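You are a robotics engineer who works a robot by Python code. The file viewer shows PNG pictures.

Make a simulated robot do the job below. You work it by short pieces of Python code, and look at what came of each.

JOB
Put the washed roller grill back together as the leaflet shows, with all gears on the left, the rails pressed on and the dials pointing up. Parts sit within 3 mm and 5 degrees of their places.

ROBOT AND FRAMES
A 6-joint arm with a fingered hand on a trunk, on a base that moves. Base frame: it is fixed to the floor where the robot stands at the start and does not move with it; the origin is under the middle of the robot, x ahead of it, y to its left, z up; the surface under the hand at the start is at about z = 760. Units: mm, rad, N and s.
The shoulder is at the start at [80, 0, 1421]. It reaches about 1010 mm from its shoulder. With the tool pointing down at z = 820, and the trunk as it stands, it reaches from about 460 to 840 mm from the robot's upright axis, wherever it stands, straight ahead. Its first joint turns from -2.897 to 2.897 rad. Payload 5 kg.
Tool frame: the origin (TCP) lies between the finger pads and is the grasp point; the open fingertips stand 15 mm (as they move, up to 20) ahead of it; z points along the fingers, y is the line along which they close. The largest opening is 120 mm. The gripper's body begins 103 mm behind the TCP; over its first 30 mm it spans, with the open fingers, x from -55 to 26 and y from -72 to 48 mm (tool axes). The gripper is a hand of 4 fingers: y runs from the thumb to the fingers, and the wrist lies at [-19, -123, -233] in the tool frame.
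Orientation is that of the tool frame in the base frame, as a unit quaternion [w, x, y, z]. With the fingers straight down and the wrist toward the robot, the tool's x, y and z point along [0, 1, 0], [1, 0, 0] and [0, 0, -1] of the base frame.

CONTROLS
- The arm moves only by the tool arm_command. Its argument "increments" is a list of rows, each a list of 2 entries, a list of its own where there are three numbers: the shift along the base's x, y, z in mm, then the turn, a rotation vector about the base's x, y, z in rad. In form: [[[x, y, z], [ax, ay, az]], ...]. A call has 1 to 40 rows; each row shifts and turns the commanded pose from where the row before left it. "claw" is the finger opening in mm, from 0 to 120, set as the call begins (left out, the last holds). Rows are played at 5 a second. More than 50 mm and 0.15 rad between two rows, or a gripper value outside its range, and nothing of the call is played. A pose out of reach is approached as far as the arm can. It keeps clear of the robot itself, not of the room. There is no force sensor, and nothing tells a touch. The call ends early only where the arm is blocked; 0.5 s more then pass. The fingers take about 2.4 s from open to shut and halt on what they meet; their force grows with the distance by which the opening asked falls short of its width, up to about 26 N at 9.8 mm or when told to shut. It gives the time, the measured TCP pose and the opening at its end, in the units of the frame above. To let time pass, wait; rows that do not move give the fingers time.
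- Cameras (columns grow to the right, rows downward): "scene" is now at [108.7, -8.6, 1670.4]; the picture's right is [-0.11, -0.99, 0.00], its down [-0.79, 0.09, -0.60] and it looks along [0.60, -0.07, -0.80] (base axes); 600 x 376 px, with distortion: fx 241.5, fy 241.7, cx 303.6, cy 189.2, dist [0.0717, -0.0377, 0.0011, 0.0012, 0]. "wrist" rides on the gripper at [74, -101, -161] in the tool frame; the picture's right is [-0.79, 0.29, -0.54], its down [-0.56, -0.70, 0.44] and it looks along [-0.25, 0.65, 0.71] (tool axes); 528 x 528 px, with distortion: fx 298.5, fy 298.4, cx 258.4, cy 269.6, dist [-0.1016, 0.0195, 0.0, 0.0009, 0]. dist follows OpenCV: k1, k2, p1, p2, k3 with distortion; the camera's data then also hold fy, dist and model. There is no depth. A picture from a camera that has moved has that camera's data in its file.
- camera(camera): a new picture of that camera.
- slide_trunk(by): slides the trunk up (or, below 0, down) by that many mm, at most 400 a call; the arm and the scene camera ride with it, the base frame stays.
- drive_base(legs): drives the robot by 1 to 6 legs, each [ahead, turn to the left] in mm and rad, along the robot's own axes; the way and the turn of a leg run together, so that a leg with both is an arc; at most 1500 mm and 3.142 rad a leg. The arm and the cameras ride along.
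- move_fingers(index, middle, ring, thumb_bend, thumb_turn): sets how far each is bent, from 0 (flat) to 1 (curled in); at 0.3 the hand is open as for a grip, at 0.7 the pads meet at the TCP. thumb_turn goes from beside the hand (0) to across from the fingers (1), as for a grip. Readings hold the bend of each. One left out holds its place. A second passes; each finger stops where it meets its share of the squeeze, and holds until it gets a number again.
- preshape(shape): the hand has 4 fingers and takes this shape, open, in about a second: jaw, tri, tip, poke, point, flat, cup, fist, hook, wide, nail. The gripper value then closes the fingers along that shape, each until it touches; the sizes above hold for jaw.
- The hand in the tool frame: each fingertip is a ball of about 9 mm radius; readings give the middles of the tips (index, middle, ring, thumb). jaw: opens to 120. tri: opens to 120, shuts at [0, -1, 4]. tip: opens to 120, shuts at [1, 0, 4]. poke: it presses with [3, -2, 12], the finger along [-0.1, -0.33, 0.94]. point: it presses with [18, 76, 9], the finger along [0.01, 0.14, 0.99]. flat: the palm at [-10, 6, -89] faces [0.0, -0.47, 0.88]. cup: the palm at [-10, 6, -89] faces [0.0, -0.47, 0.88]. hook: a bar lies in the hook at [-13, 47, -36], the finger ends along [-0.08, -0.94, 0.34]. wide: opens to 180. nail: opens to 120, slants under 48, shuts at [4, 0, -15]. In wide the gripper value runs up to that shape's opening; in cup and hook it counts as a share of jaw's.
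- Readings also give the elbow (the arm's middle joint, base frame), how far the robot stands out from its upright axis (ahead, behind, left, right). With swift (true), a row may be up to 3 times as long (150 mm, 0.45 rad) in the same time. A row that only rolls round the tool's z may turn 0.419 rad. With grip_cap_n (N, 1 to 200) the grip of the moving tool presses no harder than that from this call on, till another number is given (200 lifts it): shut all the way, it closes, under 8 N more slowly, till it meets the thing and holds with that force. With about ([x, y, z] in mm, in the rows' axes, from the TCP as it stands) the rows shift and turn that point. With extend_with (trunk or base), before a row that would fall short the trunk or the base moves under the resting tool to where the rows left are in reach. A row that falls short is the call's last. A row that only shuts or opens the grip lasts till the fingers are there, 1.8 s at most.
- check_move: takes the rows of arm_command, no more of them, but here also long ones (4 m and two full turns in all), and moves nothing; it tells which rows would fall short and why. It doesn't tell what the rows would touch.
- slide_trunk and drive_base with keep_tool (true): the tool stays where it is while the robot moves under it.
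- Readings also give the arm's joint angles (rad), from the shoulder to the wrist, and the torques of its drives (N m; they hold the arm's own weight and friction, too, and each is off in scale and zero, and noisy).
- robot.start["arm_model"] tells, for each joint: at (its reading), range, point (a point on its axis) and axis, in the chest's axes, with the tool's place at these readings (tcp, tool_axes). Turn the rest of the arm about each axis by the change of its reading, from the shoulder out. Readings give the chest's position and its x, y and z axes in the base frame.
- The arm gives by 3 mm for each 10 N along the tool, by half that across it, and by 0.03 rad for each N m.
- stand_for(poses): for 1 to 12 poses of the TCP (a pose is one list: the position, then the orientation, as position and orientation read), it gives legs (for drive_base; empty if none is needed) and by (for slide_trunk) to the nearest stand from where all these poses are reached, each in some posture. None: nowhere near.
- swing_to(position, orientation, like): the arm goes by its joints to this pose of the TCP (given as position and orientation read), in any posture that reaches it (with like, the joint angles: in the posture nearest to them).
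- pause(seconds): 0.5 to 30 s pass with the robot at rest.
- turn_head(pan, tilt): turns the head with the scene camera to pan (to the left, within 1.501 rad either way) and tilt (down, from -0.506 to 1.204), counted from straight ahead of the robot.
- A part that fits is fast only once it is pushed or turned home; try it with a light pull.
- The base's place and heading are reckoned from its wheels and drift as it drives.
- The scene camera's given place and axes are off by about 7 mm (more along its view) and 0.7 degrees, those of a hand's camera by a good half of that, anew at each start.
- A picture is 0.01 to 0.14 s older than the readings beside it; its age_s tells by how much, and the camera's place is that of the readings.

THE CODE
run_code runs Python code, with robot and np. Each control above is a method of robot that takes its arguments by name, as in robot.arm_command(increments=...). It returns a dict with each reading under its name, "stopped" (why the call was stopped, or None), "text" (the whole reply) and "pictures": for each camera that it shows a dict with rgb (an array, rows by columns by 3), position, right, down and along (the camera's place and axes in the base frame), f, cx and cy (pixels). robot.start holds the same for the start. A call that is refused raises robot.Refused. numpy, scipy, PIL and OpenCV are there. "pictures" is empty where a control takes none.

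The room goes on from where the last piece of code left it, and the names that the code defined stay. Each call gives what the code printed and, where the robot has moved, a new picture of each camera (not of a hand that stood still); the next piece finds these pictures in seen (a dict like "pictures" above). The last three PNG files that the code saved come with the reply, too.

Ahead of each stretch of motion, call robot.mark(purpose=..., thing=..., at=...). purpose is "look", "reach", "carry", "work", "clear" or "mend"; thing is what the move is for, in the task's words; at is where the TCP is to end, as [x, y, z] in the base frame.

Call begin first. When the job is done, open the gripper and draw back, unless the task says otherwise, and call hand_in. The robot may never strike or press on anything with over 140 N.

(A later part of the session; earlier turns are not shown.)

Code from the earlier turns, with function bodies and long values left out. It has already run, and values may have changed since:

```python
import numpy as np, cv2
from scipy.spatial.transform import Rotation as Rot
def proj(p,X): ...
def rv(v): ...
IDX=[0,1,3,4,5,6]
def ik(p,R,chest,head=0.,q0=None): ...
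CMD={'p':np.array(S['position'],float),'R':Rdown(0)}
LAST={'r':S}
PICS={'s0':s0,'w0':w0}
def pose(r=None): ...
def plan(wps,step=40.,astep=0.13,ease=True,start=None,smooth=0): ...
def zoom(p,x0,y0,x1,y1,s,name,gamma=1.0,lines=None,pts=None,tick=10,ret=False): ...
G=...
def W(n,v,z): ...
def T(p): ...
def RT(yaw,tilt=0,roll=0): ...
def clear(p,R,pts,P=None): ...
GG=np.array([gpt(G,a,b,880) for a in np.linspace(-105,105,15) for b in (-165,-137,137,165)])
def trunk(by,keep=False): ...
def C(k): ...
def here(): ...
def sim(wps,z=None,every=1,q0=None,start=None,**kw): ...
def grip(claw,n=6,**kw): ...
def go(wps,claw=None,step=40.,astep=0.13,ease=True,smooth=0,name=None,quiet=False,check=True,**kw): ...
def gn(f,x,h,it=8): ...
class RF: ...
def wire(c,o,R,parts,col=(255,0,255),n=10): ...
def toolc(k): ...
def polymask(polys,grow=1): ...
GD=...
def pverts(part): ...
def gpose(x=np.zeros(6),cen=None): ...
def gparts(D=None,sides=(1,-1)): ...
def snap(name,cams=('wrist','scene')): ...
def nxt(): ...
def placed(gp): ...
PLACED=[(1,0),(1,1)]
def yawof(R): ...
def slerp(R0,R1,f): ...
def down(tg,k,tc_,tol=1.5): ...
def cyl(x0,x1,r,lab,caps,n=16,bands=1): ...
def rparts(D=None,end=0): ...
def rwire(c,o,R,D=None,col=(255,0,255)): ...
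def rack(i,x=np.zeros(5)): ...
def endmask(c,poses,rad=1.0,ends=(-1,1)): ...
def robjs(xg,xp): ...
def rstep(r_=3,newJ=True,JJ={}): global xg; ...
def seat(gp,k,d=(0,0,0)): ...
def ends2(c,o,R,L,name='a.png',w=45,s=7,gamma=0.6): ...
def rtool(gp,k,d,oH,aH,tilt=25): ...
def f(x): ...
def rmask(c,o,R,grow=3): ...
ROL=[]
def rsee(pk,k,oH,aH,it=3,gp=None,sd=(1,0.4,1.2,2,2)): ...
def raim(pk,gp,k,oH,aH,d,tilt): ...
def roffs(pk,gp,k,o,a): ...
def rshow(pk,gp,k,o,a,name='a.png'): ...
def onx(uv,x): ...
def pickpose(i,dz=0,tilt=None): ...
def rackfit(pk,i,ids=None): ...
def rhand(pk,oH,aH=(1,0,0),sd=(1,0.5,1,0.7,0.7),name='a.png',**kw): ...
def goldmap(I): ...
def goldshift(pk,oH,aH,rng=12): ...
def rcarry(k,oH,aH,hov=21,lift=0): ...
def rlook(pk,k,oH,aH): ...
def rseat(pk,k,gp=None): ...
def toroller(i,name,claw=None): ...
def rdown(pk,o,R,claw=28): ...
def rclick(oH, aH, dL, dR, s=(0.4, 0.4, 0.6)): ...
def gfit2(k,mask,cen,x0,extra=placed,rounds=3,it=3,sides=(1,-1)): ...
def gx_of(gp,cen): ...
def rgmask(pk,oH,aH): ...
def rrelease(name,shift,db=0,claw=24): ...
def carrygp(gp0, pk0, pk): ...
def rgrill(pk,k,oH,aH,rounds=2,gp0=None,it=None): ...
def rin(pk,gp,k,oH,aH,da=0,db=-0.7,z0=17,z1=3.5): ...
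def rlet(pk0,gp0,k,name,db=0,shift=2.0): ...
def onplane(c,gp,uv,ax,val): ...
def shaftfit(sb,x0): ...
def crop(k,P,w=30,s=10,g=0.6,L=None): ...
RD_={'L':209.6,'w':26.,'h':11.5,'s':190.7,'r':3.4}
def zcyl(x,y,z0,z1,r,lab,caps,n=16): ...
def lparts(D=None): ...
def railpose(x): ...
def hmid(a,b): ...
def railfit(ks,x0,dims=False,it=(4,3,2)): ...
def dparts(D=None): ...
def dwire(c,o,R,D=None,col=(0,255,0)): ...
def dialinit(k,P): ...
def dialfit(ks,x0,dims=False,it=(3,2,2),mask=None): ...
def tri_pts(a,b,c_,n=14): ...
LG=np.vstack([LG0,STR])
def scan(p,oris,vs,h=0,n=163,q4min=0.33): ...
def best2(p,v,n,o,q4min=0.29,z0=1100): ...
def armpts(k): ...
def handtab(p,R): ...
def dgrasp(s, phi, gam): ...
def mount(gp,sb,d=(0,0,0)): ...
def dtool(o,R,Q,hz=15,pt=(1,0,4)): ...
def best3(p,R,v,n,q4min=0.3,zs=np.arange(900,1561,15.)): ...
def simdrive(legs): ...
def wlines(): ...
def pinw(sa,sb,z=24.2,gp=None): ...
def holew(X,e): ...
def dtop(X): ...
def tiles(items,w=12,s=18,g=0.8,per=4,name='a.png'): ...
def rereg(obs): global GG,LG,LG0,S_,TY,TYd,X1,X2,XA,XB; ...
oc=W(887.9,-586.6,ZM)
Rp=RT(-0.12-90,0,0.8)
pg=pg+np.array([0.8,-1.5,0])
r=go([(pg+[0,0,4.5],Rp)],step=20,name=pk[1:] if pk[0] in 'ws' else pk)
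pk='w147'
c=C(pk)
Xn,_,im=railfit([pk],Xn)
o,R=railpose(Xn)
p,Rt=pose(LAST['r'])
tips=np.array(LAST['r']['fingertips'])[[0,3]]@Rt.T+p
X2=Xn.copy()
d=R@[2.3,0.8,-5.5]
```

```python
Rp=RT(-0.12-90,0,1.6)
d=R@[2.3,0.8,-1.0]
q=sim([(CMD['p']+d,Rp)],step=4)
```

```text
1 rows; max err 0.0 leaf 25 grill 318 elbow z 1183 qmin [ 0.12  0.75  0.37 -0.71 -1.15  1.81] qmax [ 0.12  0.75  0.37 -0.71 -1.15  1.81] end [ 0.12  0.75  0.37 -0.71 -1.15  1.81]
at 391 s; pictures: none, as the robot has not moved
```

```python
r=go([(CMD['p']+d,Rp)],step=4)
r=trunk(-4.5)
k=nxt(); snap(k); print(k,r['fingertips'],r['bend'])
```

```text
t 391.9 pos [ 723.2 -780.8  770.2] err [-0.94  0.6   1.14] aerr deg [ 0.08 -0.03 -0.21] w 35.9 stop None
  q [0.126, 0.733, 0.0, 0.417, -0.703, -1.173, 1.794] tq [0.81, 25.67, -0.11, 7.44, -1.32, -0.2, 0.24] chest [83.6, -452.8, 1453.6] elbow [445.4, -563.7, 1176.7]
t 392.8 pos [ 723.2 -781.2  764.2] err [-0.94  0.2   0.34] aerr deg [ 0.08 -0.03 -0.21] w 35.9 stop None
  q [0.126, 0.737, 0.0, 0.405, -0.707, -1.166, 1.799] tq [1.1, 26.74, -0.32, 7.24, -1.35, -0.19, 0.22] chest [83.7, -453.2, 1448.4] elbow [449.6, -565.1, 1173.2]
149 [[2.9, 26.5, -14.5], [-12.3, -5.1, -56.3], [-33.0, -8.1, -65.0], [1.7, -28.2, -15.3]] [0.7, 0.93, 0.95, 0.48, 1.0]
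at 393 s; pictures: scene, wrist
```

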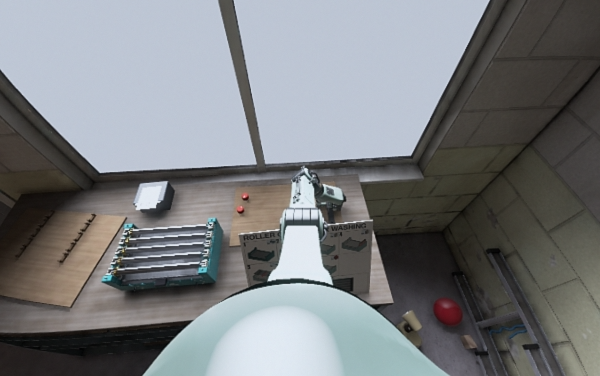

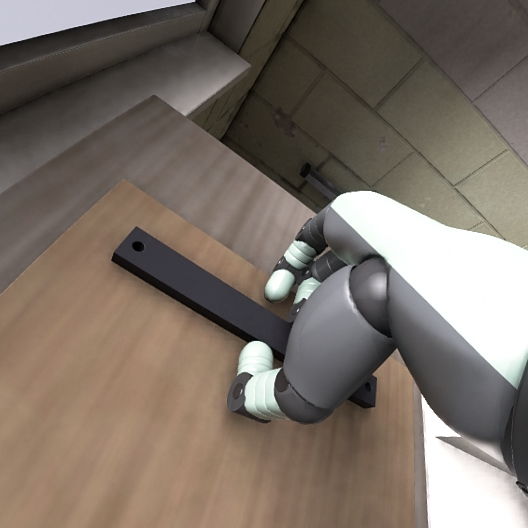

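```python
pk='w149'; c=C(pk)
Xn,_,im=railfit([pk],X2); Xn,_,im=railfit([pk],Xn)
o,R=railpose(Xn)
p,Rt=pose(LAST['r']); tips=np.array(LAST['r']['fingertips'])[[0,3]]@Rt.T+p
print('tips in rail',(tips-o)@R,'tcp',(p-o)@R)
zoom(c,90,210,390,430,3.4,'b.png',0.7,lines=wire(c,o,R,lparts()),pts=tips)
```

```text
[ 0.6   0.07 -0.04  0.8 ] T [ 888.8 -587.2  766.8] yaw -0.24
[0. 0. 0. 0.] T [ 888.8 -587.2  766.8] yaw -0.24
tips in rail [[  1.27 -27.14  11.97]
 [  0.13  27.56  12.82]] tcp [-1.18 -0.62 -2.56]
at 393 s; pictures: b.png
```

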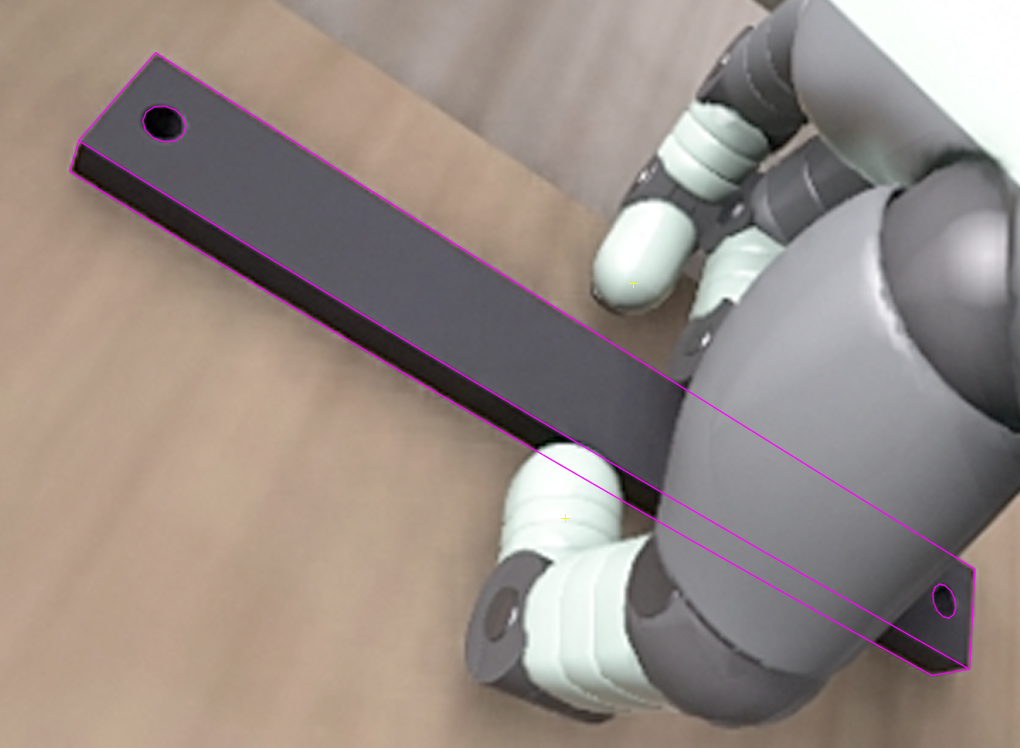

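```python
r=trunk(-2.5)
k=nxt(); snap(k); print(k,r['fingertips'],r['bend'])
pk='w'+k; c=C(pk)
Xn,_,im=railfit([pk],Xn)
o,R=railpose(Xn)
p,Rt=pose(LAST['r']); tips=np.array(LAST['r']['fingertips'])[[0,3]]@Rt.T+p
print('tips in rail',(tips-o)@R,'tcp',(p-o)@R)
```

```text
t 393.3 pos [ 722.7 -781.9  763. ] err [-1.44 -0.5   0.74] aerr deg [ 0.08 -0.03 -0.21] w 36.2 stop None
  q [0.126, 0.737, 0.0, 0.407, -0.707, -1.166, 1.799] tq [0.81, 24.87, -0.47, 6.91, -0.98, -0.29, 0.13] chest [84.9, -452.2, 1446.8] elbow [447.7, -564.7, 1171.0]
150 [[2.9, 26.5, -14.5], [-12.3, -5.1, -56.3], [-33.0, -8.1, -65.0], [1.7, -28.2, -15.3]] [0.7, 0.93, 0.95, 0.48, 1.0]
[ 0.2   0.1   0.   -0.21] T [ 888.9 -587.   766.6] yaw -0.24
tips in rail [[  0.78 -28.09  10.98]
 [ -0.36  26.61  11.82]] tcp [-1.67 -1.56 -3.56]
at 393 s; pictures: scene, wrist
```

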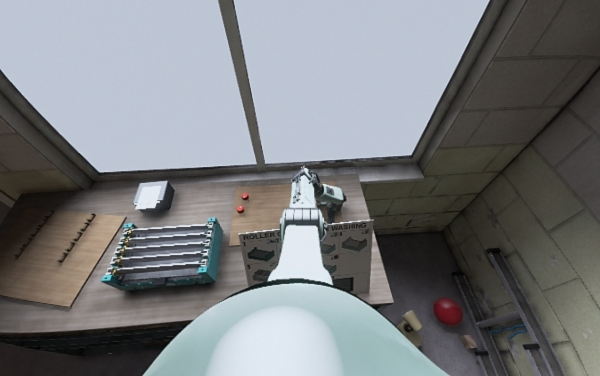

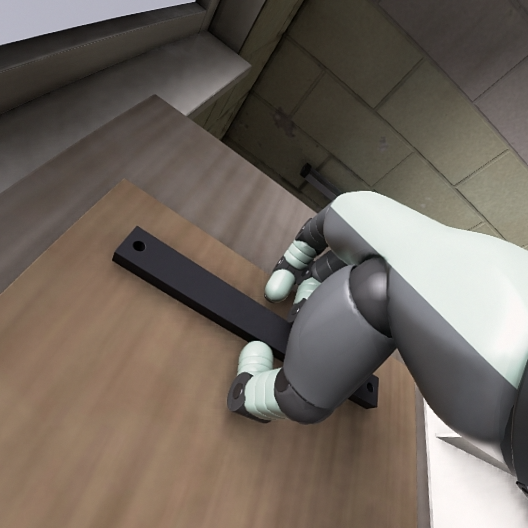

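```python
r=grip(0,1,grip_cap_n=7)
k=nxt(); snap(k); print(k)
pk='w'+k; c=C(pk)
Xg,_,im=railfit([pk],Xn)
o,R=railpose(Xg)
p,Rt=pose(LAST['r']); tips=np.array(LAST['r']['fingertips'])[[0,3]]@Rt.T+p
print('tips in rail',(tips-o)@R,'tcp',(p-o)@R)
zoom(c,90,210,390,430,3.4,'b.png',0.7,lines=wire(c,o,R,lparts()),pts=tips)
```

```text
t 395.0 pos [ 722.7 -781.7  762.9] err [-1.44 -0.3   0.64] aerr deg [ 0.08 -0.02 -0.08] w 19.0 stop None
  q [0.126, 0.737, 0.0, 0.407, -0.707, -1.166, 1.799] tq [0.51, 23.9, -0.5, 6.88, -0.86, -0.23, 0.08] chest [85.0, -452.3, 1447.0] elbow [447.7, -564.7, 1171.0]
  tips [[3.6, 18.1, -15.0], [-11.3, -3.7, -61.9], [-33.7, -8.1, -70.3], [3.3, -21.0, -16.2]] bend [0.73, 0.96, 0.98, 0.48, 1.0]
151
[ 0.17  0.78  2.02 -0.07] T [ 888.9 -586.2  766.5] yaw 1.79
tips in rail [[  0.77 -20.32  11.48]
 [  1.79  18.76  12.73]] tcp [-1.78 -2.1  -3.59]
at 395 s; pictures: scene, wrist, b.png
```

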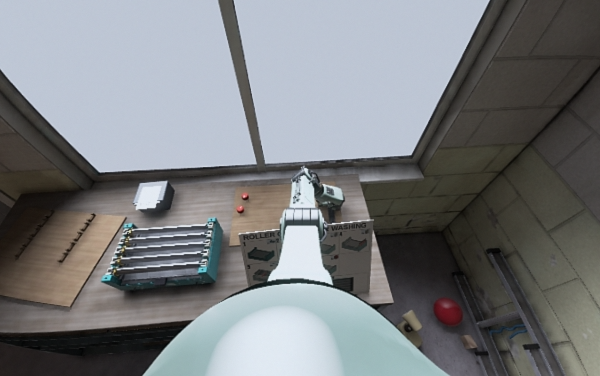

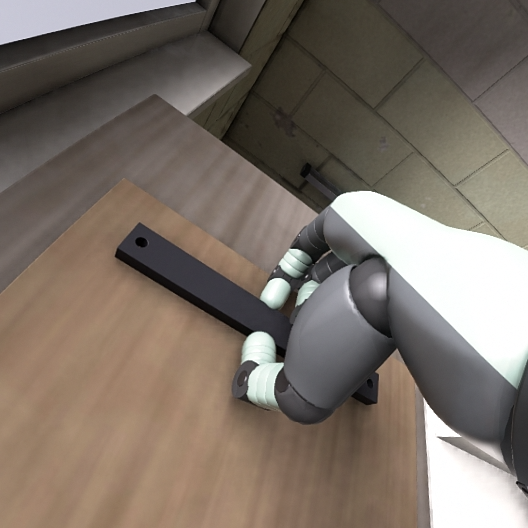

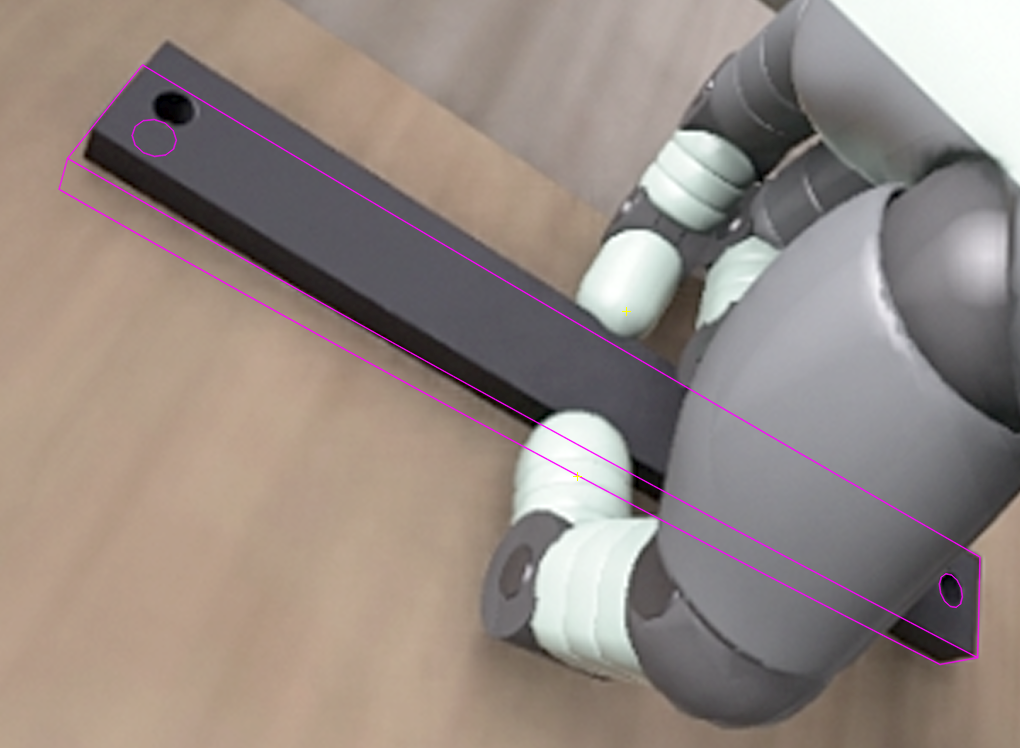

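```python
HN=[[(257,299),(262,287),(268,276),(275,255),(300,225),(335,195),(375,188),(450,225),(528,245),(528,490),(490,457),(440,430),(412,388),(394,338),(356,391),(333,415),(305,425),(275,412),(245,402),(230,392),(232,368),(240,358),(242,339),(254,329),(267,330),(276,341),(278,360),(282,360),(284,343),(288,325),(288,298),(279,311),(269,310)]]
MN=polymask(HN,2)
def rp6(x,o,R): return o+R@x[:3], R@rv(np.radians(x[3:]))
def railfit6(k,o,R,mask=None,sd=(4,4,4,3,3,3),its=(4,3,2),show='b.png',occl=None):
    c=C(k); mask=MN if mask is None else mask; u=proj(c,pverts(lparts()[0])@R.T+o); F=RF(c,[*(u.min(0)-10),*(u.max(0)+11)],mask,ss=3)
    g=lambda x:[(*rp6(x,o,R),lparts(),0)]; sd=np.array(sd,float); h=np.array([.4,.4,.4,1,.25,.25]); x=np.zeros(6)
    f=lambda x:np.r_[F.res(g(x),sc=0.04)*0.3,x/sd]
    for r_ in its:
        F.band(g(x),r=r_); x,cs=gn(f,x,h,3)
    o2,R2=rp6(x,o,R); pt,Rt=toolc(k)
    print('dx',x.round(2),'cost',round(cs/F.sel.sum(),3),'in tool',(Rt.T@(o2-pt)).round(2),np.degrees(Rot.from_matrix(Rt.T@R2@np.diag([1,-1,-1])).as_rotvec()).round(2))
    if show: zoom(c,90,200,390,430,3.4,show,0.7,lines=wire(c,o2,R2,lparts()))
    return o2,R2
o,R=railpose(Xn)
# start from the two holes
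from scipy.optimize import least_squares
def holes_init(k,o,R,uvs,sd=(3,3,3,2,2,2)):
    c=C(k); H=np.array([[RD_['s']/2,0,RD_['h']],[-RD_['s']/2,0,RD_['h']]])
    def f(x):
        o2,R2=rp6(x,o,R); return np.r_[((proj(c,H@R2.T+o2)-uvs)/0.5).ravel(),x/np.array(sd)]
    s=least_squares(f,np.zeros(6)); print('init',s.x.round(2)); return rp6(s.x,o,R)
o1,R1=holes_init('w151',o,R,np.array([(141.5,241.8),(370,383.5)]))
o1,R1=railfit6('w151',o1,R1)
o1,R1=railfit6('w151',o1,R1,its=(2,2))
print((o1-o)@R,np.degrees(Rot.from_matrix(R.T@R1).as_rotvec()))
```

```text
init [ 0.08 -2.34  0.92  0.2  -0.32  0.08]
dx [ 0.02 -0.69 -0.89 -0.6   0.32 -0.08] cost 0.061 in tool [ 0.6   1.13 -3.3 ] [-0.51 -1.67 -0.16]
dx [-0.    0.02  0.02 -0.05 -0.   -0.01] cost 0.061 in tool [ 0.6   1.12 -3.32] [-0.56 -1.66 -0.15]
[ 0.1  -3.01  0.05] [-0.45 -0.01 -0.01]
at 395 s; pictures: b.png
```

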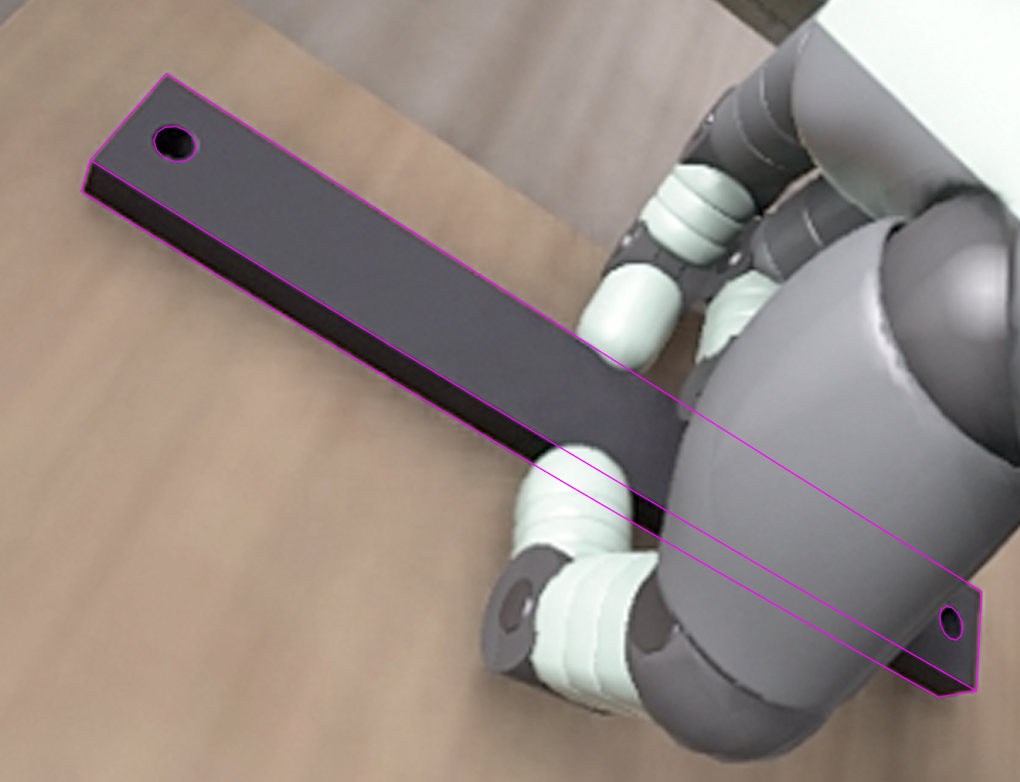

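```python
pt,Rt=toolc('w151'); RH=(Rt.T@(o1-pt),Rt.T@R1)   # rail in tool
def tool_for(o,R,H): Rt=R@H[1].T; return o-Rt@H[0],Rt
def railgoal(gp,sb,dz=0): return gp[0]+gp[1]@[0,sb*151.1,16.2+dz],gp[1]
gp=gpose(); print(T(gp[0]),gp[1].round(3), R1.round(3))
ph,Rh=tool_for(*railgoal(gp,-1,8+14),RH); print(T(ph))
p0=CMD['p']
wps=[(p0+[0,0,16],Rp),(W(890,-560,812),Rp),(W(890,-430,880),Rp),(W(875,-290,945),Rh),(W(790,-150,950),Rh),(ph+[0,0,25],Rh),(ph,Rh)]
q=sim(wps,smooth=3)
rows,ps=plan(wps,smooth=3); c_,h_=here(); q=np.array(LAST['r']['joint angles'])
for p,R in ps:
    q,e,pts=ik(p,R,c_,h_,q); rl=np.array([p+R@(RH[0]+RH[1]@[a,0,5]) for a in np.linspace(-105,105,15)])
    print(T(p).round(0),round(e,1),clear(p,R,pts).round(0),clear(p,R,pts,GG).min().round(0),'rail-leaf',np.linalg.norm(rl[:,None]-LG[None],axis=2).min().round(0),'rail-grill',np.linalg.norm(rl[:,None]-GG[None],axis=2).min().round(0),q[IDX].round(2))
```

```text
[692.8   42.47 862.26] [[ 0.97  0.24  0.  ]
 [-0.24  0.97  0.  ]
 [ 0.    0.    1.  ]] [[ 0.97  0.24  0.  ]
 [-0.24  0.97  0.01]
 [ 0.   -0.01  1.  ]]
[ 692.3  -107.48  897.13]
18 rows; max err 43.7 leaf 6 grill 55 elbow z 1130 qmin [-0.78  0.59  0.64 -0.67 -2.01  1.67] qmax [ 0.1   0.68  1.1  -0.51 -1.3   2.26] end [-0.78  0.59  1.02 -0.51 -2.01  2.26]
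[ 889. -573.  786.] 0.0 [102.   6.   6. 159. 161. 228.] 310.0 rail-leaf 105.0 rail-grill 463.0 [ 0.1   0.65  0.64 -0.67 -1.3   1.71]
[ 890. -551.  809.] 0.0 [102.   6.   7. 160. 163. 224.] 300.0 rail-leaf 116.0 rail-grill 437.0 [ 0.06  0.61  0.79 -0.66 -1.4   1.68]
[ 890. -521.  830.] 0.0 [102.  10.  12. 161. 162. 224.] 285.0 rail-leaf 133.0 rail-grill 405.0 [ 0.01  0.59  0.89 -0.65 -1.5   1.67]
[ 890. -488.  850.] 0.0 [103.  14.  18. 163. 163. 224.] 269.0 rail-leaf 156.0 rail-grill 370.0 [-0.04  0.59  0.96 -0.65 -1.58  1.67]
[ 889. -452.  868.] 0.0 [103.  20.  25. 164. 164. 226.] 252.0 rail-leaf 180.0 rail-grill 334.0 [-0.1   0.59  1.   -0.64 -1.66  1.69]
[ 887. -417.  885.] 0.0 [104.  28.  33. 167. 165. 227.] 235.0 rail-leaf 161.0 rail-grill 298.0 [-0.16  0.6   1.03 -0.64 -1.73  1.71]
[ 884. -381.  902.] 0.0 [106.  36.  42. 169. 164. 229.] 218.0 rail-leaf 148.0 rail-grill 264.0 [-0.22  0.62  1.06 -0.64 -1.79  1.74]
[ 880. -345.  918.] 0.0 [108.  44.  50. 170. 162. 230.] 200.0 rail-leaf 141.0 rail-grill 230.0 [-0.27  0.64  1.07 -0.64 -1.85  1.76]
[ 872. -310.  932.] 0.0 [111.  52.  58. 170. 156. 228.] 180.0 rail-leaf 139.0 rail-grill 199.0 [-0.33  0.65  1.08 -0.64 -1.9   1.8 ]
[ 860. -275.  941.] 0.0 [115.  57.  63. 168. 146. 226.] 159.0 rail-leaf 133.0 rail-grill 169.0 [-0.39  0.66  1.09 -0.63 -1.95  1.83]
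[ 843. -240.  946.] 0.0 [120.  63.  69. 168. 132. 223.] 138.0 rail-leaf 117.0 rail-grill 140.0 [-0.45  0.67  1.1  -0.63 -2.    1.88]
[ 823. -207.  947.] 9.3 [126.  72.  78. 170. 120. 222.] 121.0 rail-leaf 107.0 rail-grill 113.0 [-0.51  0.67  1.07 -0.61 -2.01  1.94]
[ 800. -177.  946.] 20.0 [133.  83.  89. 175. 112. 222.] 110.0 rail-leaf 107.0 rail-grill 91.0 [-0.57  0.68  1.04 -0.6  -2.01  2.01]
[ 773. -151.  942.] 30.3 [140.  95. 101. 179. 107. 220.] 101.0 rail-leaf 114.0 rail-grill 74.0 [-0.63  0.68  1.01 -0.58 -2.01  2.08]
[ 744. -132.  935.] 39.0 [148. 106. 112. 182. 103. 217.] 93.0 rail-leaf 123.0 rail-grill 60.0 [-0.68  0.66  1.   -0.56 -2.01  2.14]
[ 718. -119.  924.] 43.7 [156. 114. 120. 184. 103. 214.] 82.0 rail-leaf 133.0 rail-grill 47.0 [-0.73  0.63  1.   -0.54 -2.01  2.2 ]
[ 702. -112.  911.] 42.3 [162. 120. 126. 184. 106. 211.] 69.0 rail-leaf 140.0 rail-grill 36.0 [-0.76  0.61  1.01 -0.52 -2.01  2.24]
[ 692. -107.  897.] 36.8 [166. 123. 129. 183. 110. 209.] 55.0 rail-leaf 144.0 rail-grill 24.0 [-0.78  0.59  1.02 -0.51 -2.01  2.26]
at 395 s; pictures: none, as the robot has not moved
```

```python
def trace(wps,z=None,start=None,H=None,q0=None,**kw):
    rows,ps=plan(wps,start=start,**kw); c_,h_=here(); q=np.array(LAST['r']['joint angles']) if q0 is None else q0
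    if z is not None: c_=c_.copy(); c_[2]=z
    for p,R in ps:
        q,e,pts=ik(p,R,c_,h_,q); s=''
        if H is not None:
            rl=np.array([p+R@(H[0]+H[1]@[a,0,5]) for a in np.linspace(-105,105,15)]); s='rail-leaf %.0f rail-grill %.0f'%(np.linalg.norm(rl[:,None]-LG[None],axis=2).min(),np.linalg.norm(rl[:,None]-GG[None],axis=2).min())
        print(T(p).round(0),round(e,1),clear(p,R,pts).min().round(0),clear(p,R,pts,GG).min().round(0),s,q[IDX].round(2))
    return q
for up in(70,105):
    st=(p0+[0,0,up],Rp)
    wps=[(W(885,-430,900),Rp),(W(865,-290,940),Rh),(W(780,-150,945),Rh),(ph+[0,0,25],Rh),(ph,Rh),(ph-[0,0,24],Rh)]
    print(up); trace(wps,z=1447+up,start=st,H=RH,smooth=3)
```

```text
70
[ 888. -561.  844.] 0.0 72.0 325.0 rail-leaf 121 rail-grill 444 [ 0.08  0.67  0.56 -0.68 -1.26  1.77]
[ 887. -532.  856.] 0.0 71.0 307.0 rail-leaf 133 rail-grill 413 [ 0.03  0.64  0.68 -0.66 -1.35  1.76]
[ 886. -498.  871.] 0.0 73.0 289.0 rail-leaf 152 rail-grill 380 [-0.03  0.62  0.76 -0.65 -1.43  1.76]
[ 885. -463.  885.] 0.0 76.0 270.0 rail-leaf 175 rail-grill 345 [-0.08  0.61  0.82 -0.64 -1.51  1.78]
[ 883. -428.  898.] 0.0 80.0 250.0 rail-leaf 167 rail-grill 310 [-0.14  0.61  0.86 -0.64 -1.58  1.8 ]
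[ 879. -392.  910.] 0.0 85.0 230.0 rail-leaf 149 rail-grill 276 [-0.2   0.61  0.89 -0.63 -1.64  1.83]
[ 874. -356.  921.] 0.0 90.0 209.0 rail-leaf 137 rail-grill 242 [-0.26  0.62  0.9  -0.62 -1.69  1.86]
[ 867. -321.  930.] 0.0 96.0 186.0 rail-leaf 131 rail-grill 209 [-0.32  0.63  0.91 -0.61 -1.74  1.9 ]
[ 856. -286.  936.] 0.0 100.0 162.0 rail-leaf 131 rail-grill 178 [-0.38  0.64  0.91 -0.6  -1.78  1.94]
[ 840. -252.  940.] 0.0 104.0 141.0 rail-leaf 117 rail-grill 148 [-0.44  0.64  0.92 -0.59 -1.82  1.99]
[ 822. -220.  942.] 0.0 110.0 123.0 rail-leaf 104 rail-grill 121 [-0.5   0.64  0.93 -0.57 -1.86  2.04]
[ 801. -189.  943.] 0.0 107.0 110.0 rail-leaf 101 rail-grill 96 [-0.56  0.64  0.94 -0.56 -1.9   2.09]
[ 777. -161.  941.] 0.0 102.0 101.0 rail-leaf 107 rail-grill 77 [-0.62  0.63  0.95 -0.54 -1.93  2.14]
[ 750. -139.  935.] 0.0 100.0 93.0 rail-leaf 118 rail-grill 62 [-0.67  0.61  0.97 -0.52 -1.96  2.19]
[ 724. -124.  924.] 0.0 101.0 82.0 rail-leaf 129 rail-grill 48 [-0.72  0.58  0.98 -0.5  -1.97  2.25]
[ 705. -114.  908.] 0.0 105.0 67.0 rail-leaf 138 rail-grill 32 [-0.76  0.57  0.97 -0.48 -1.96  2.3 ]
[ 696. -109.  891.] 0.0 110.0 49.0 rail-leaf 143 rail-grill 17 [-0.78  0.57  0.91 -0.47 -1.92  2.34]
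[ 692. -107.  873.] 0.0 114.0 31.0 rail-leaf 146 rail-grill 12 [-0.78  0.58  0.84 -0.45 -1.87  2.37]
105
[ 888. -558.  873.] 0.0 106.0 338.0 rail-leaf 130 rail-grill 440 [ 0.08  0.69  0.52 -0.69 -1.24  1.79]
[ 887. -525.  880.] 0.0 104.0 316.0 rail-leaf 141 rail-grill 406 [ 0.02  0.66  0.59 -0.67 -1.31  1.8 ]
[ 886. -488.  888.] 0.0 105.0 292.0 rail-leaf 161 rail-grill 370 [-0.04  0.65  0.64 -0.66 -1.38  1.83]
[ 884. -450.  897.] 0.0 108.0 266.0 rail-leaf 168 rail-grill 332 [-0.11  0.64  0.68 -0.65 -1.44  1.86]
[ 881. -411.  906.] 0.0 112.0 242.0 rail-leaf 158 rail-grill 294 [-0.17  0.65  0.71 -0.63 -1.5   1.89]
[ 876. -373.  916.] 0.0 117.0 219.0 rail-leaf 142 rail-grill 257 [-0.23  0.65  0.73 -0.62 -1.56  1.92]
[ 870. -336.  926.] 0.0 123.0 196.0 rail-leaf 133 rail-grill 222 [-0.29  0.66  0.74 -0.61 -1.61  1.96]
[ 860. -299.  934.] 0.0 126.0 171.0 rail-leaf 130 rail-grill 189 [-0.36  0.67  0.76 -0.59 -1.66  2.  ]
[ 845. -263.  939.] 0.0 130.0 147.0 rail-leaf 121 rail-grill 157 [-0.42  0.67  0.77 -0.58 -1.71  2.04]
[ 827. -229.  942.] 0.0 117.0 127.0 rail-leaf 106 rail-grill 128 [-0.48  0.67  0.78 -0.56 -1.75  2.09]
[ 806. -196.  942.] 0.0 107.0 112.0 rail-leaf 101 rail-grill 102 [-0.55  0.66  0.79 -0.54 -1.79  2.14]
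[ 781. -167.  941.] 0.0 102.0 102.0 rail-leaf 105 rail-grill 80 [-0.61  0.65  0.81 -0.53 -1.82  2.2 ]
[ 754. -143.  935.] 0.0 100.0 94.0 rail-leaf 116 rail-grill 64 [-0.67  0.63  0.83 -0.51 -1.85  2.25]
[ 727. -125.  925.] 0.0 101.0 83.0 rail-leaf 128 rail-grill 49 [-0.72  0.61  0.84 -0.48 -1.87  2.3 ]
[ 706. -114.  909.] 0.0 105.0 68.0 rail-leaf 138 rail-grill 33 [-0.76  0.6   0.81 -0.46 -1.85  2.35]
[ 696. -109.  891.] 0.0 110.0 49.0 rail-leaf 143 rail-grill 18 [-0.77  0.61  0.74 -0.45 -1.8   2.4 ]
[ 692. -107.  873.] 0.0 114.0 31.0 rail-leaf 146 rail-grill 12 [-0.78  0.64  0.62 -0.44 -1.73  2.44]
at 395 s; pictures: none, as the robot has not moved
```

```python
robot.mark(purpose='carry',thing='rail 1',at=(ph-[0,0,22]).round(0).tolist())
r=trunk(20)
k=nxt(); snap(k); pk='w'+k; print(k,r['fingertips'],r['width'])
def held(pk,H=None,**kw):
    H=H or RH; pt,Rt=toolc(pk); o,R=railfit6(pk,pt+Rt@H[0],Rt@H[1],**kw); return (Rt.T@(o-pt),Rt.T@R)
RH2=held(pk)
```

```text
t 396.0 pos [ 722.6 -781.6  780.8] err [-1.54 -0.2  -2.36] aerr deg [ 0.21  0.07 -0.21] w 19.1 stop None
  q [0.126, 0.737, 0.0, 0.401, -0.707, -1.162, 1.801] tq [0.81, 26.68, -0.41, 7.79, -1.45, -0.19, 0.22] chest [84.1, -453.5, 1467.9] elbow [451.1, -561.5, 1192.2]
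152 [[3.6, 18.1, -15.0], [-10.5, -3.7, -69.0], [-33.4, -6.6, -77.0], [3.3, -21.0, -16.2]] 19.1
dx [ 0.04 -0.24 -0.56 -0.04  0.26  0.36] cost 0.051 in tool [ 0.62  1.36 -2.76] [-0.59 -1.93 -0.5 ]
at 396 s; pictures: scene, wrist, b.png
```

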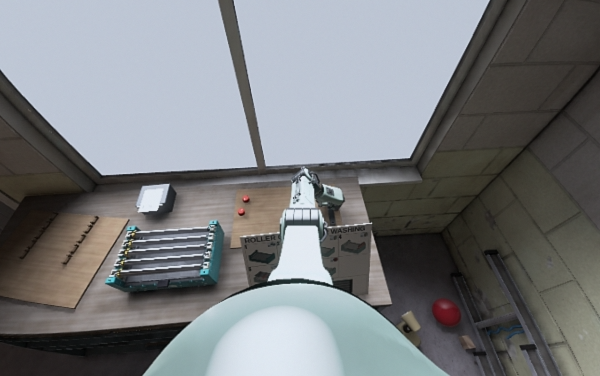

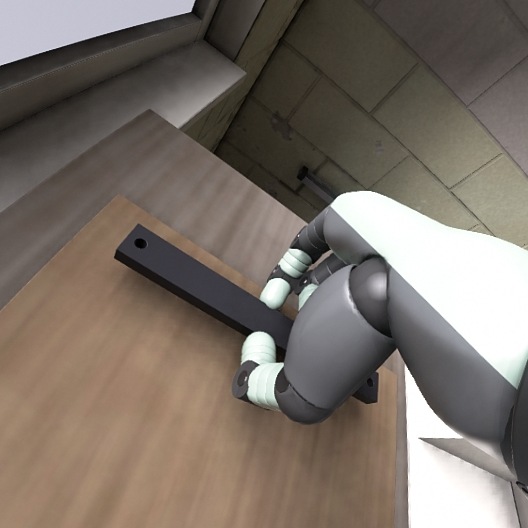

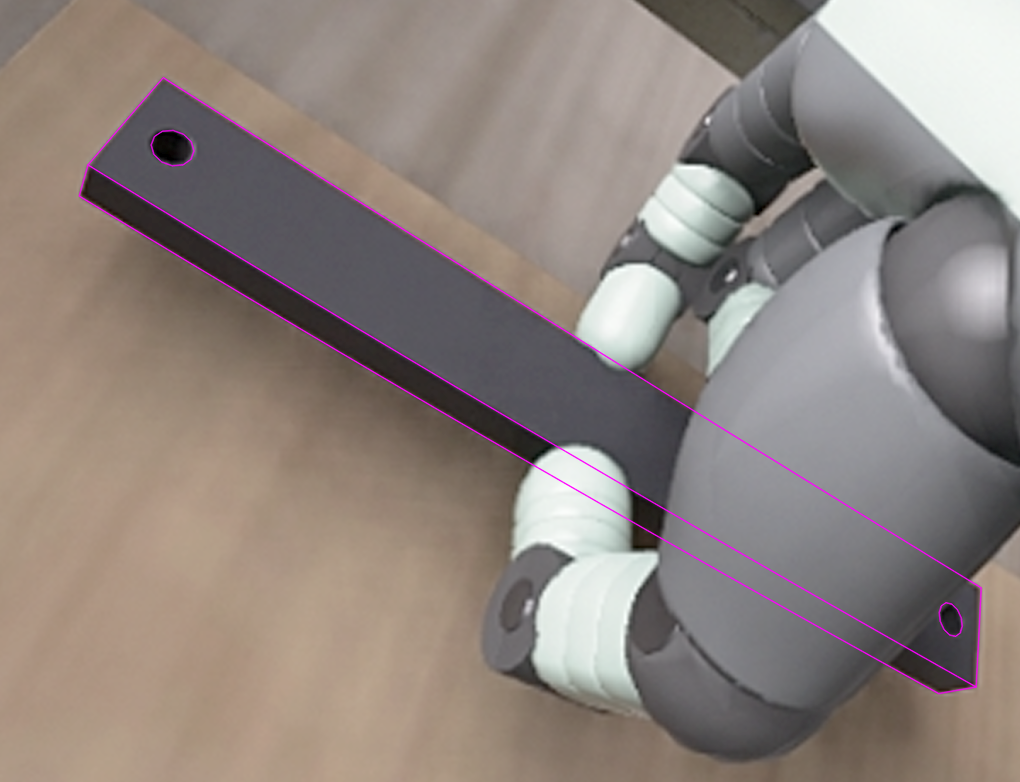

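```python
r=robot.pause(seconds=1.5); LAST['r']=r
k=nxt(); snap(k); pk='w'+k; print(k,r['fingertips'],r['width'])
RH3=held(pk,RH2)
```

```text
153 [[3.6, 18.1, -15.0], [-11.7, -3.1, -68.9], [-33.8, -5.5, -77.9], [3.3, -21.0, -16.2]] 19.1
dx [ 0.01 -0.   -0.   -0.    0.01  0.  ] cost 0.052 in tool [ 0.63  1.37 -2.76] [-0.6  -1.94 -0.5 ]
at 397 s; pictures: scene, wrist, b.png
```

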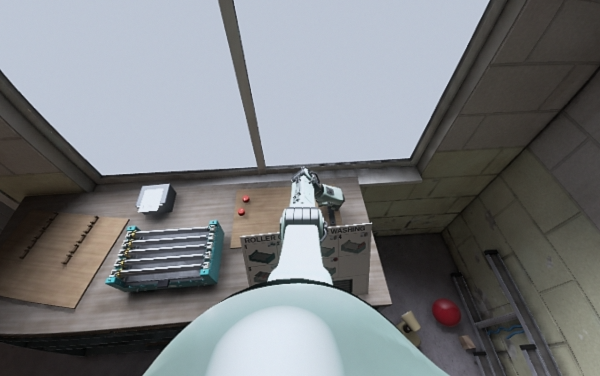

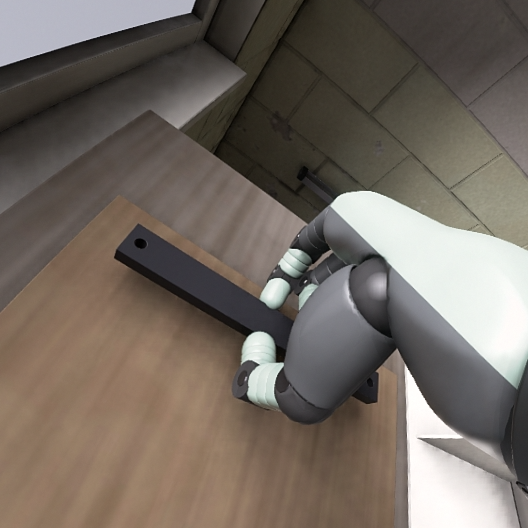

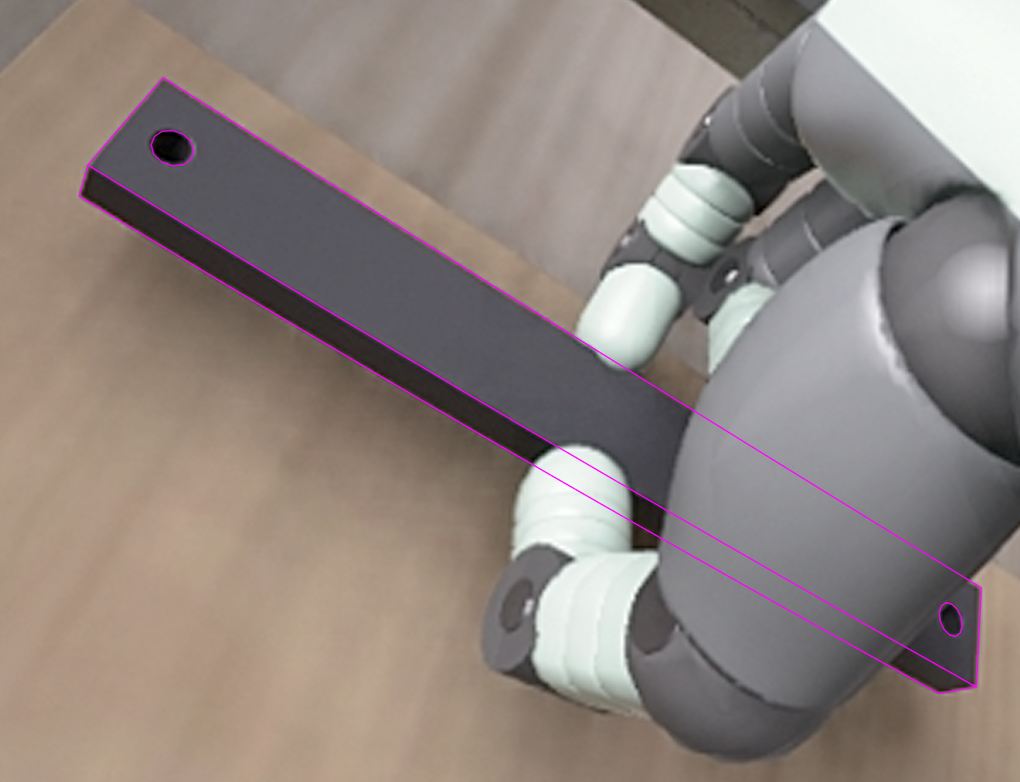

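```python
RH=RH3
r=trunk(85)
ph,Rh=tool_for(*railgoal(gp,-1,8+14),RH)
wps=[(W(885,-430,900),Rp),(W(865,-290,935),Rh),(W(780,-150,940),Rh),(ph+[0,0,20],Rh),(ph,Rh)]
k=nxt(); r=go(wps,smooth=3,step=28,name=k); pk='w'+k; print(k,r['fingertips'],r['width'])
```

```text
t 399.1 pos [ 722.2 -781.2  866.7] err [-1.94  0.2   0.24] aerr deg [ 0.11  0.2  -0.21] w 19.1 stop None
  q [0.127, 0.735, 0.0, 0.41, -0.705, -1.168, 1.798] tq [0.83, 25.71, -0.14, 7.96, -1.31, -0.43, 0.16] chest [84.8, -452.9, 1551.2] elbow [450.4, -564.2, 1276.1]
t 404.0 pos [ 646.1 -268.2  898.2] err [-1.11 -0.13  0.51] aerr deg [0.   0.17 0.06] w 19.1 stop None
  q [-0.784, 0.592, 0.0, 0.785, -0.45, -1.834, 2.398] tq [1.41, 23.27, -0.47, 7.43, -1.02, -1.09, 0.16] chest [83.9, -452.5, 1551.6] elbow [378.3, -323.5, 1235.7]
154 [[3.6, 18.1, -15.0], [-11.7, -3.1, -68.9], [-33.8, -5.5, -77.9], [3.3, -21.0, -16.2]] 19.1
at 404 s; pictures: scene, wrist
```

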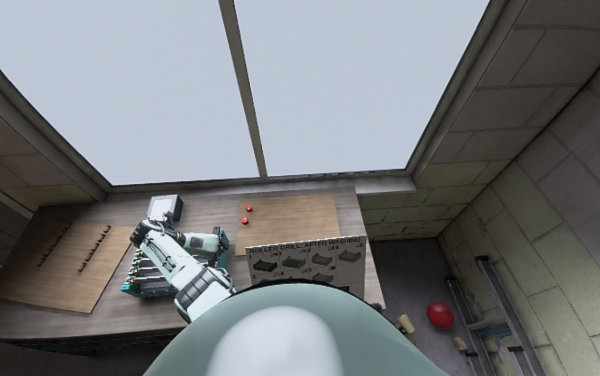

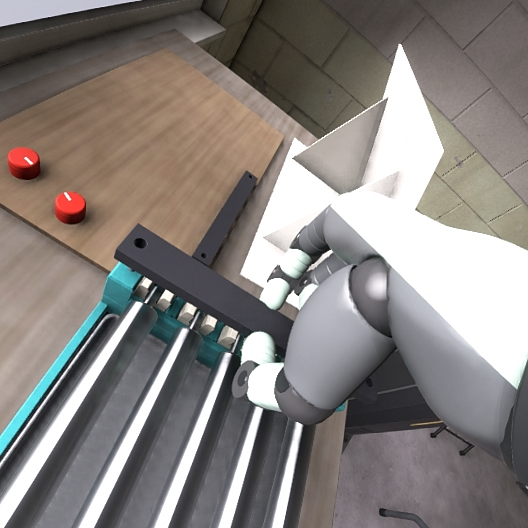

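```python
RH4=held(pk,show=None)
c=C(pk); pt,Rt=toolc(pk); o,R=pt+Rt@RH4[0],Rt@RH4[1]
print(GD,G,PLACED)
L=wire(c,*gp,gparts())
zoom(c,80,200,400,450,3.2,'a.png',0.7,lines=L)
zoom(c,80,200,400,450,3.2,'b.png',0.6)
```

```text
dx [ 0.22 -0.1  -0.31 -0.48 -0.   -0.03] cost 0.21 in tool [ 0.84  1.47 -2.45] [-1.08 -1.94 -0.48]
{'A': np.float64(104.75657142513998), 'Bo': np.float64(165.14438706604832), 'Bi': np.float64(137.08029332962244), 'PL': np.float64(18.825948134719937), 'zp': np.float64(16.22228795375432), 'zf': np.float64(-16.145566811869244), 'zd': -42.2, 'z0': np.float64(-94.03975840524885), 'pitch': 36.0, 'pa': np.float64(27.189117708233635), 'pb': np.float64(15.18669318434964), 'cx': np.float64(1.4425752184832532), 'cz': np.float64(2.282724919830957), 'px': np.float64(1.1213024279599866), 'pz': np.float64(2.7699194928743087), 'zpin': np.float64(24.166179352781885), 'rp': np.float64(2.7733374768763794), 'zv': np.float64(-0.2150222108077232), 'bw': 7.0, 'zb': -29.0, 'zt': np.float64(-30.27482956258049)} {'gx': np.float64(683.1597704979145), 'gy': np.float64(-122.74601455766208), 'yaw': np.float64(-0.23899759361801387), 'z0': np.float64(767.3550503087511), 'A': np.float64(104.12411603586861), 'Bo': np.float64(164.480384276306), 'Bi': np.float64(137.29278441146263), 'PL': np.float64(17.896798508877193), 'zp': np.float64(877.214004902267), 'zpin': np.float64(884.6379745981158), 'zd': np.float64(819.4498152819694), 'zw': np.float64(862.2566792368707), 'pitch': np.float64(35.99107043828612), 'pa': np.float64(28.94356985158366), 'pb': np.float64(15.324147421475434)} [(1, 0), (1, 1), (1, 2), (1, 3), (1, 4), (-1, 1), (-1, 0), (-1, 2), (-1, 3), (-1, 4)]
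at 404 s; pictures: a.png, b.png
```

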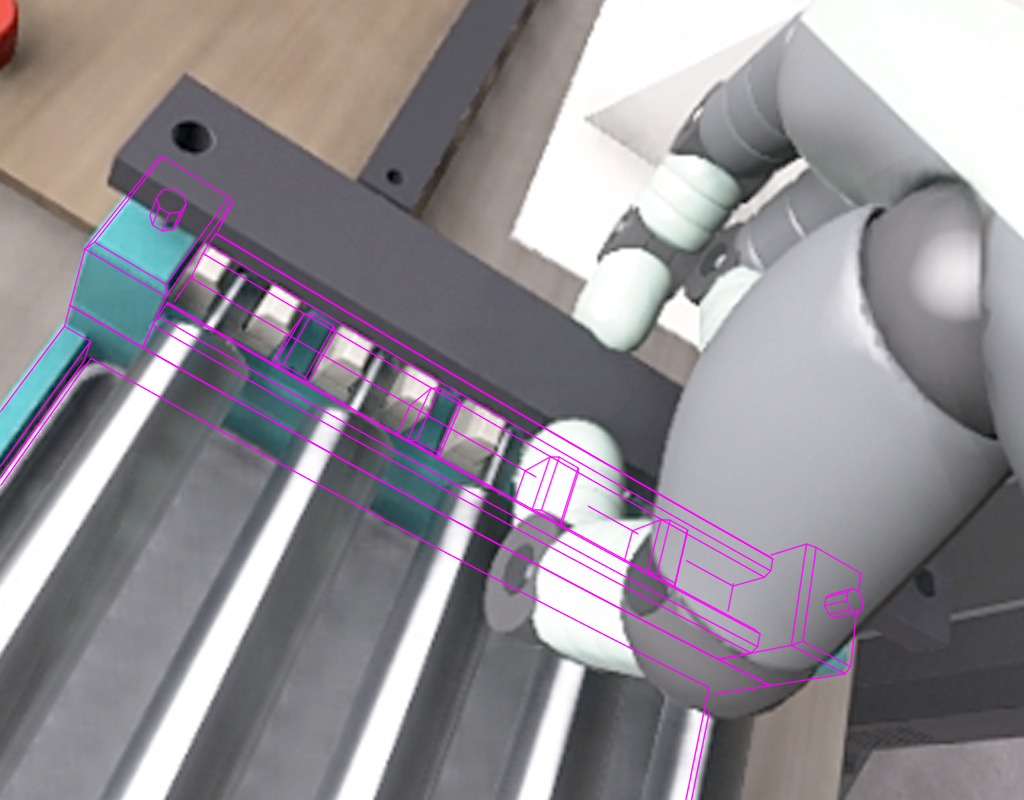

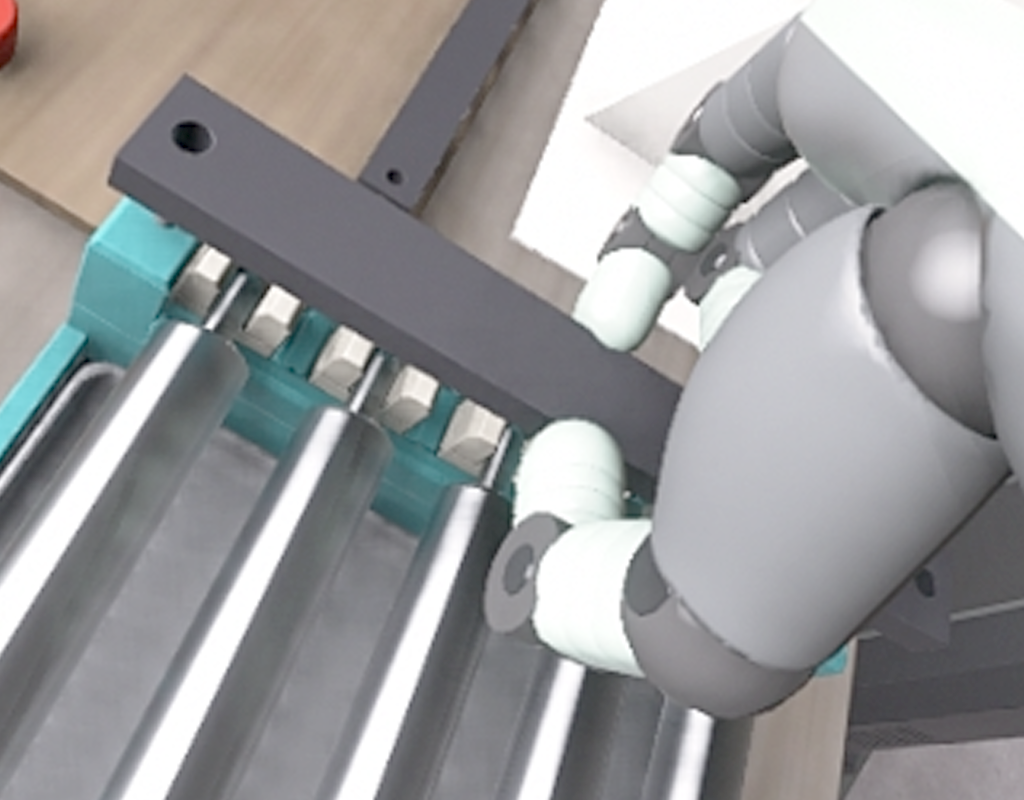

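```python
def darkcen(k,uv,r=8):
    I=PICS[k]['rgb'].astype(float).mean(2); x,y=int(round(uv[0])),int(round(uv[1])); A=I[y-r:y+r+1,x-r:x+r+1]; bg=np.median(np.r_[A[0],A[-1],A[:,0],A[:,-1]]); w=np.clip((bg-A)/bg-0.15,0,None)
    yy,xx=np.mgrid[y-r:y+r+1,x-r:x+r+1]; return np.array([(w*xx).sum(),(w*yy).sum()])/w.sum()
for k_ in('w152','w153','w154'): print(k_,darkcen(k_,(140.5,243)).round(2),darkcen(k_,(369,382.5),5).round(2))
def railmask(k,o,R,grow=2):
    c=C(k); u=proj(c,pverts(lparts()[0])@R.T+o); hull=cv2.convexHull(u.astype(np.float32))[:,0]; return polymask([hull],grow)
M=MN&railmask(pk,o,R,2)
for j in ROL: M&=rmask(c,*seat(gpose(),j),3)
cen=railgoal(gpose(),-1)[0]
import time; t0=time.time()
gpA=gfit2(pk,M,cen,np.zeros(6),rounds=2,sides=(-1,))
print(time.time()-t0)
L=wire(c,*gpA,gparts())+sum([wire(c,o_,R_,P_,(255,255,0)) for o_,R_,P_,_ in placed(gpA)[5:]],[])
zoom(c,90,240,250,380,6,'a.png',0.7,lines=L)
zoom(c,290,350,400,450,8,'b.png',0.5,lines=L+wire(c,o,R,lparts(),(0,255,0)))
```

```text
w152 [139.81 242.94] [369.36 381.89]
w153 [139.82 242.98] [369.3  381.95]
w154 [139.32 242.7 ] [368.42 381.58]
grill dx [ 0.76 -0.05 -0.01 -0.42  0.69 -0.44] cost 0.155
19.448225021362305
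at 404 s; pictures: a.png, b.png
```

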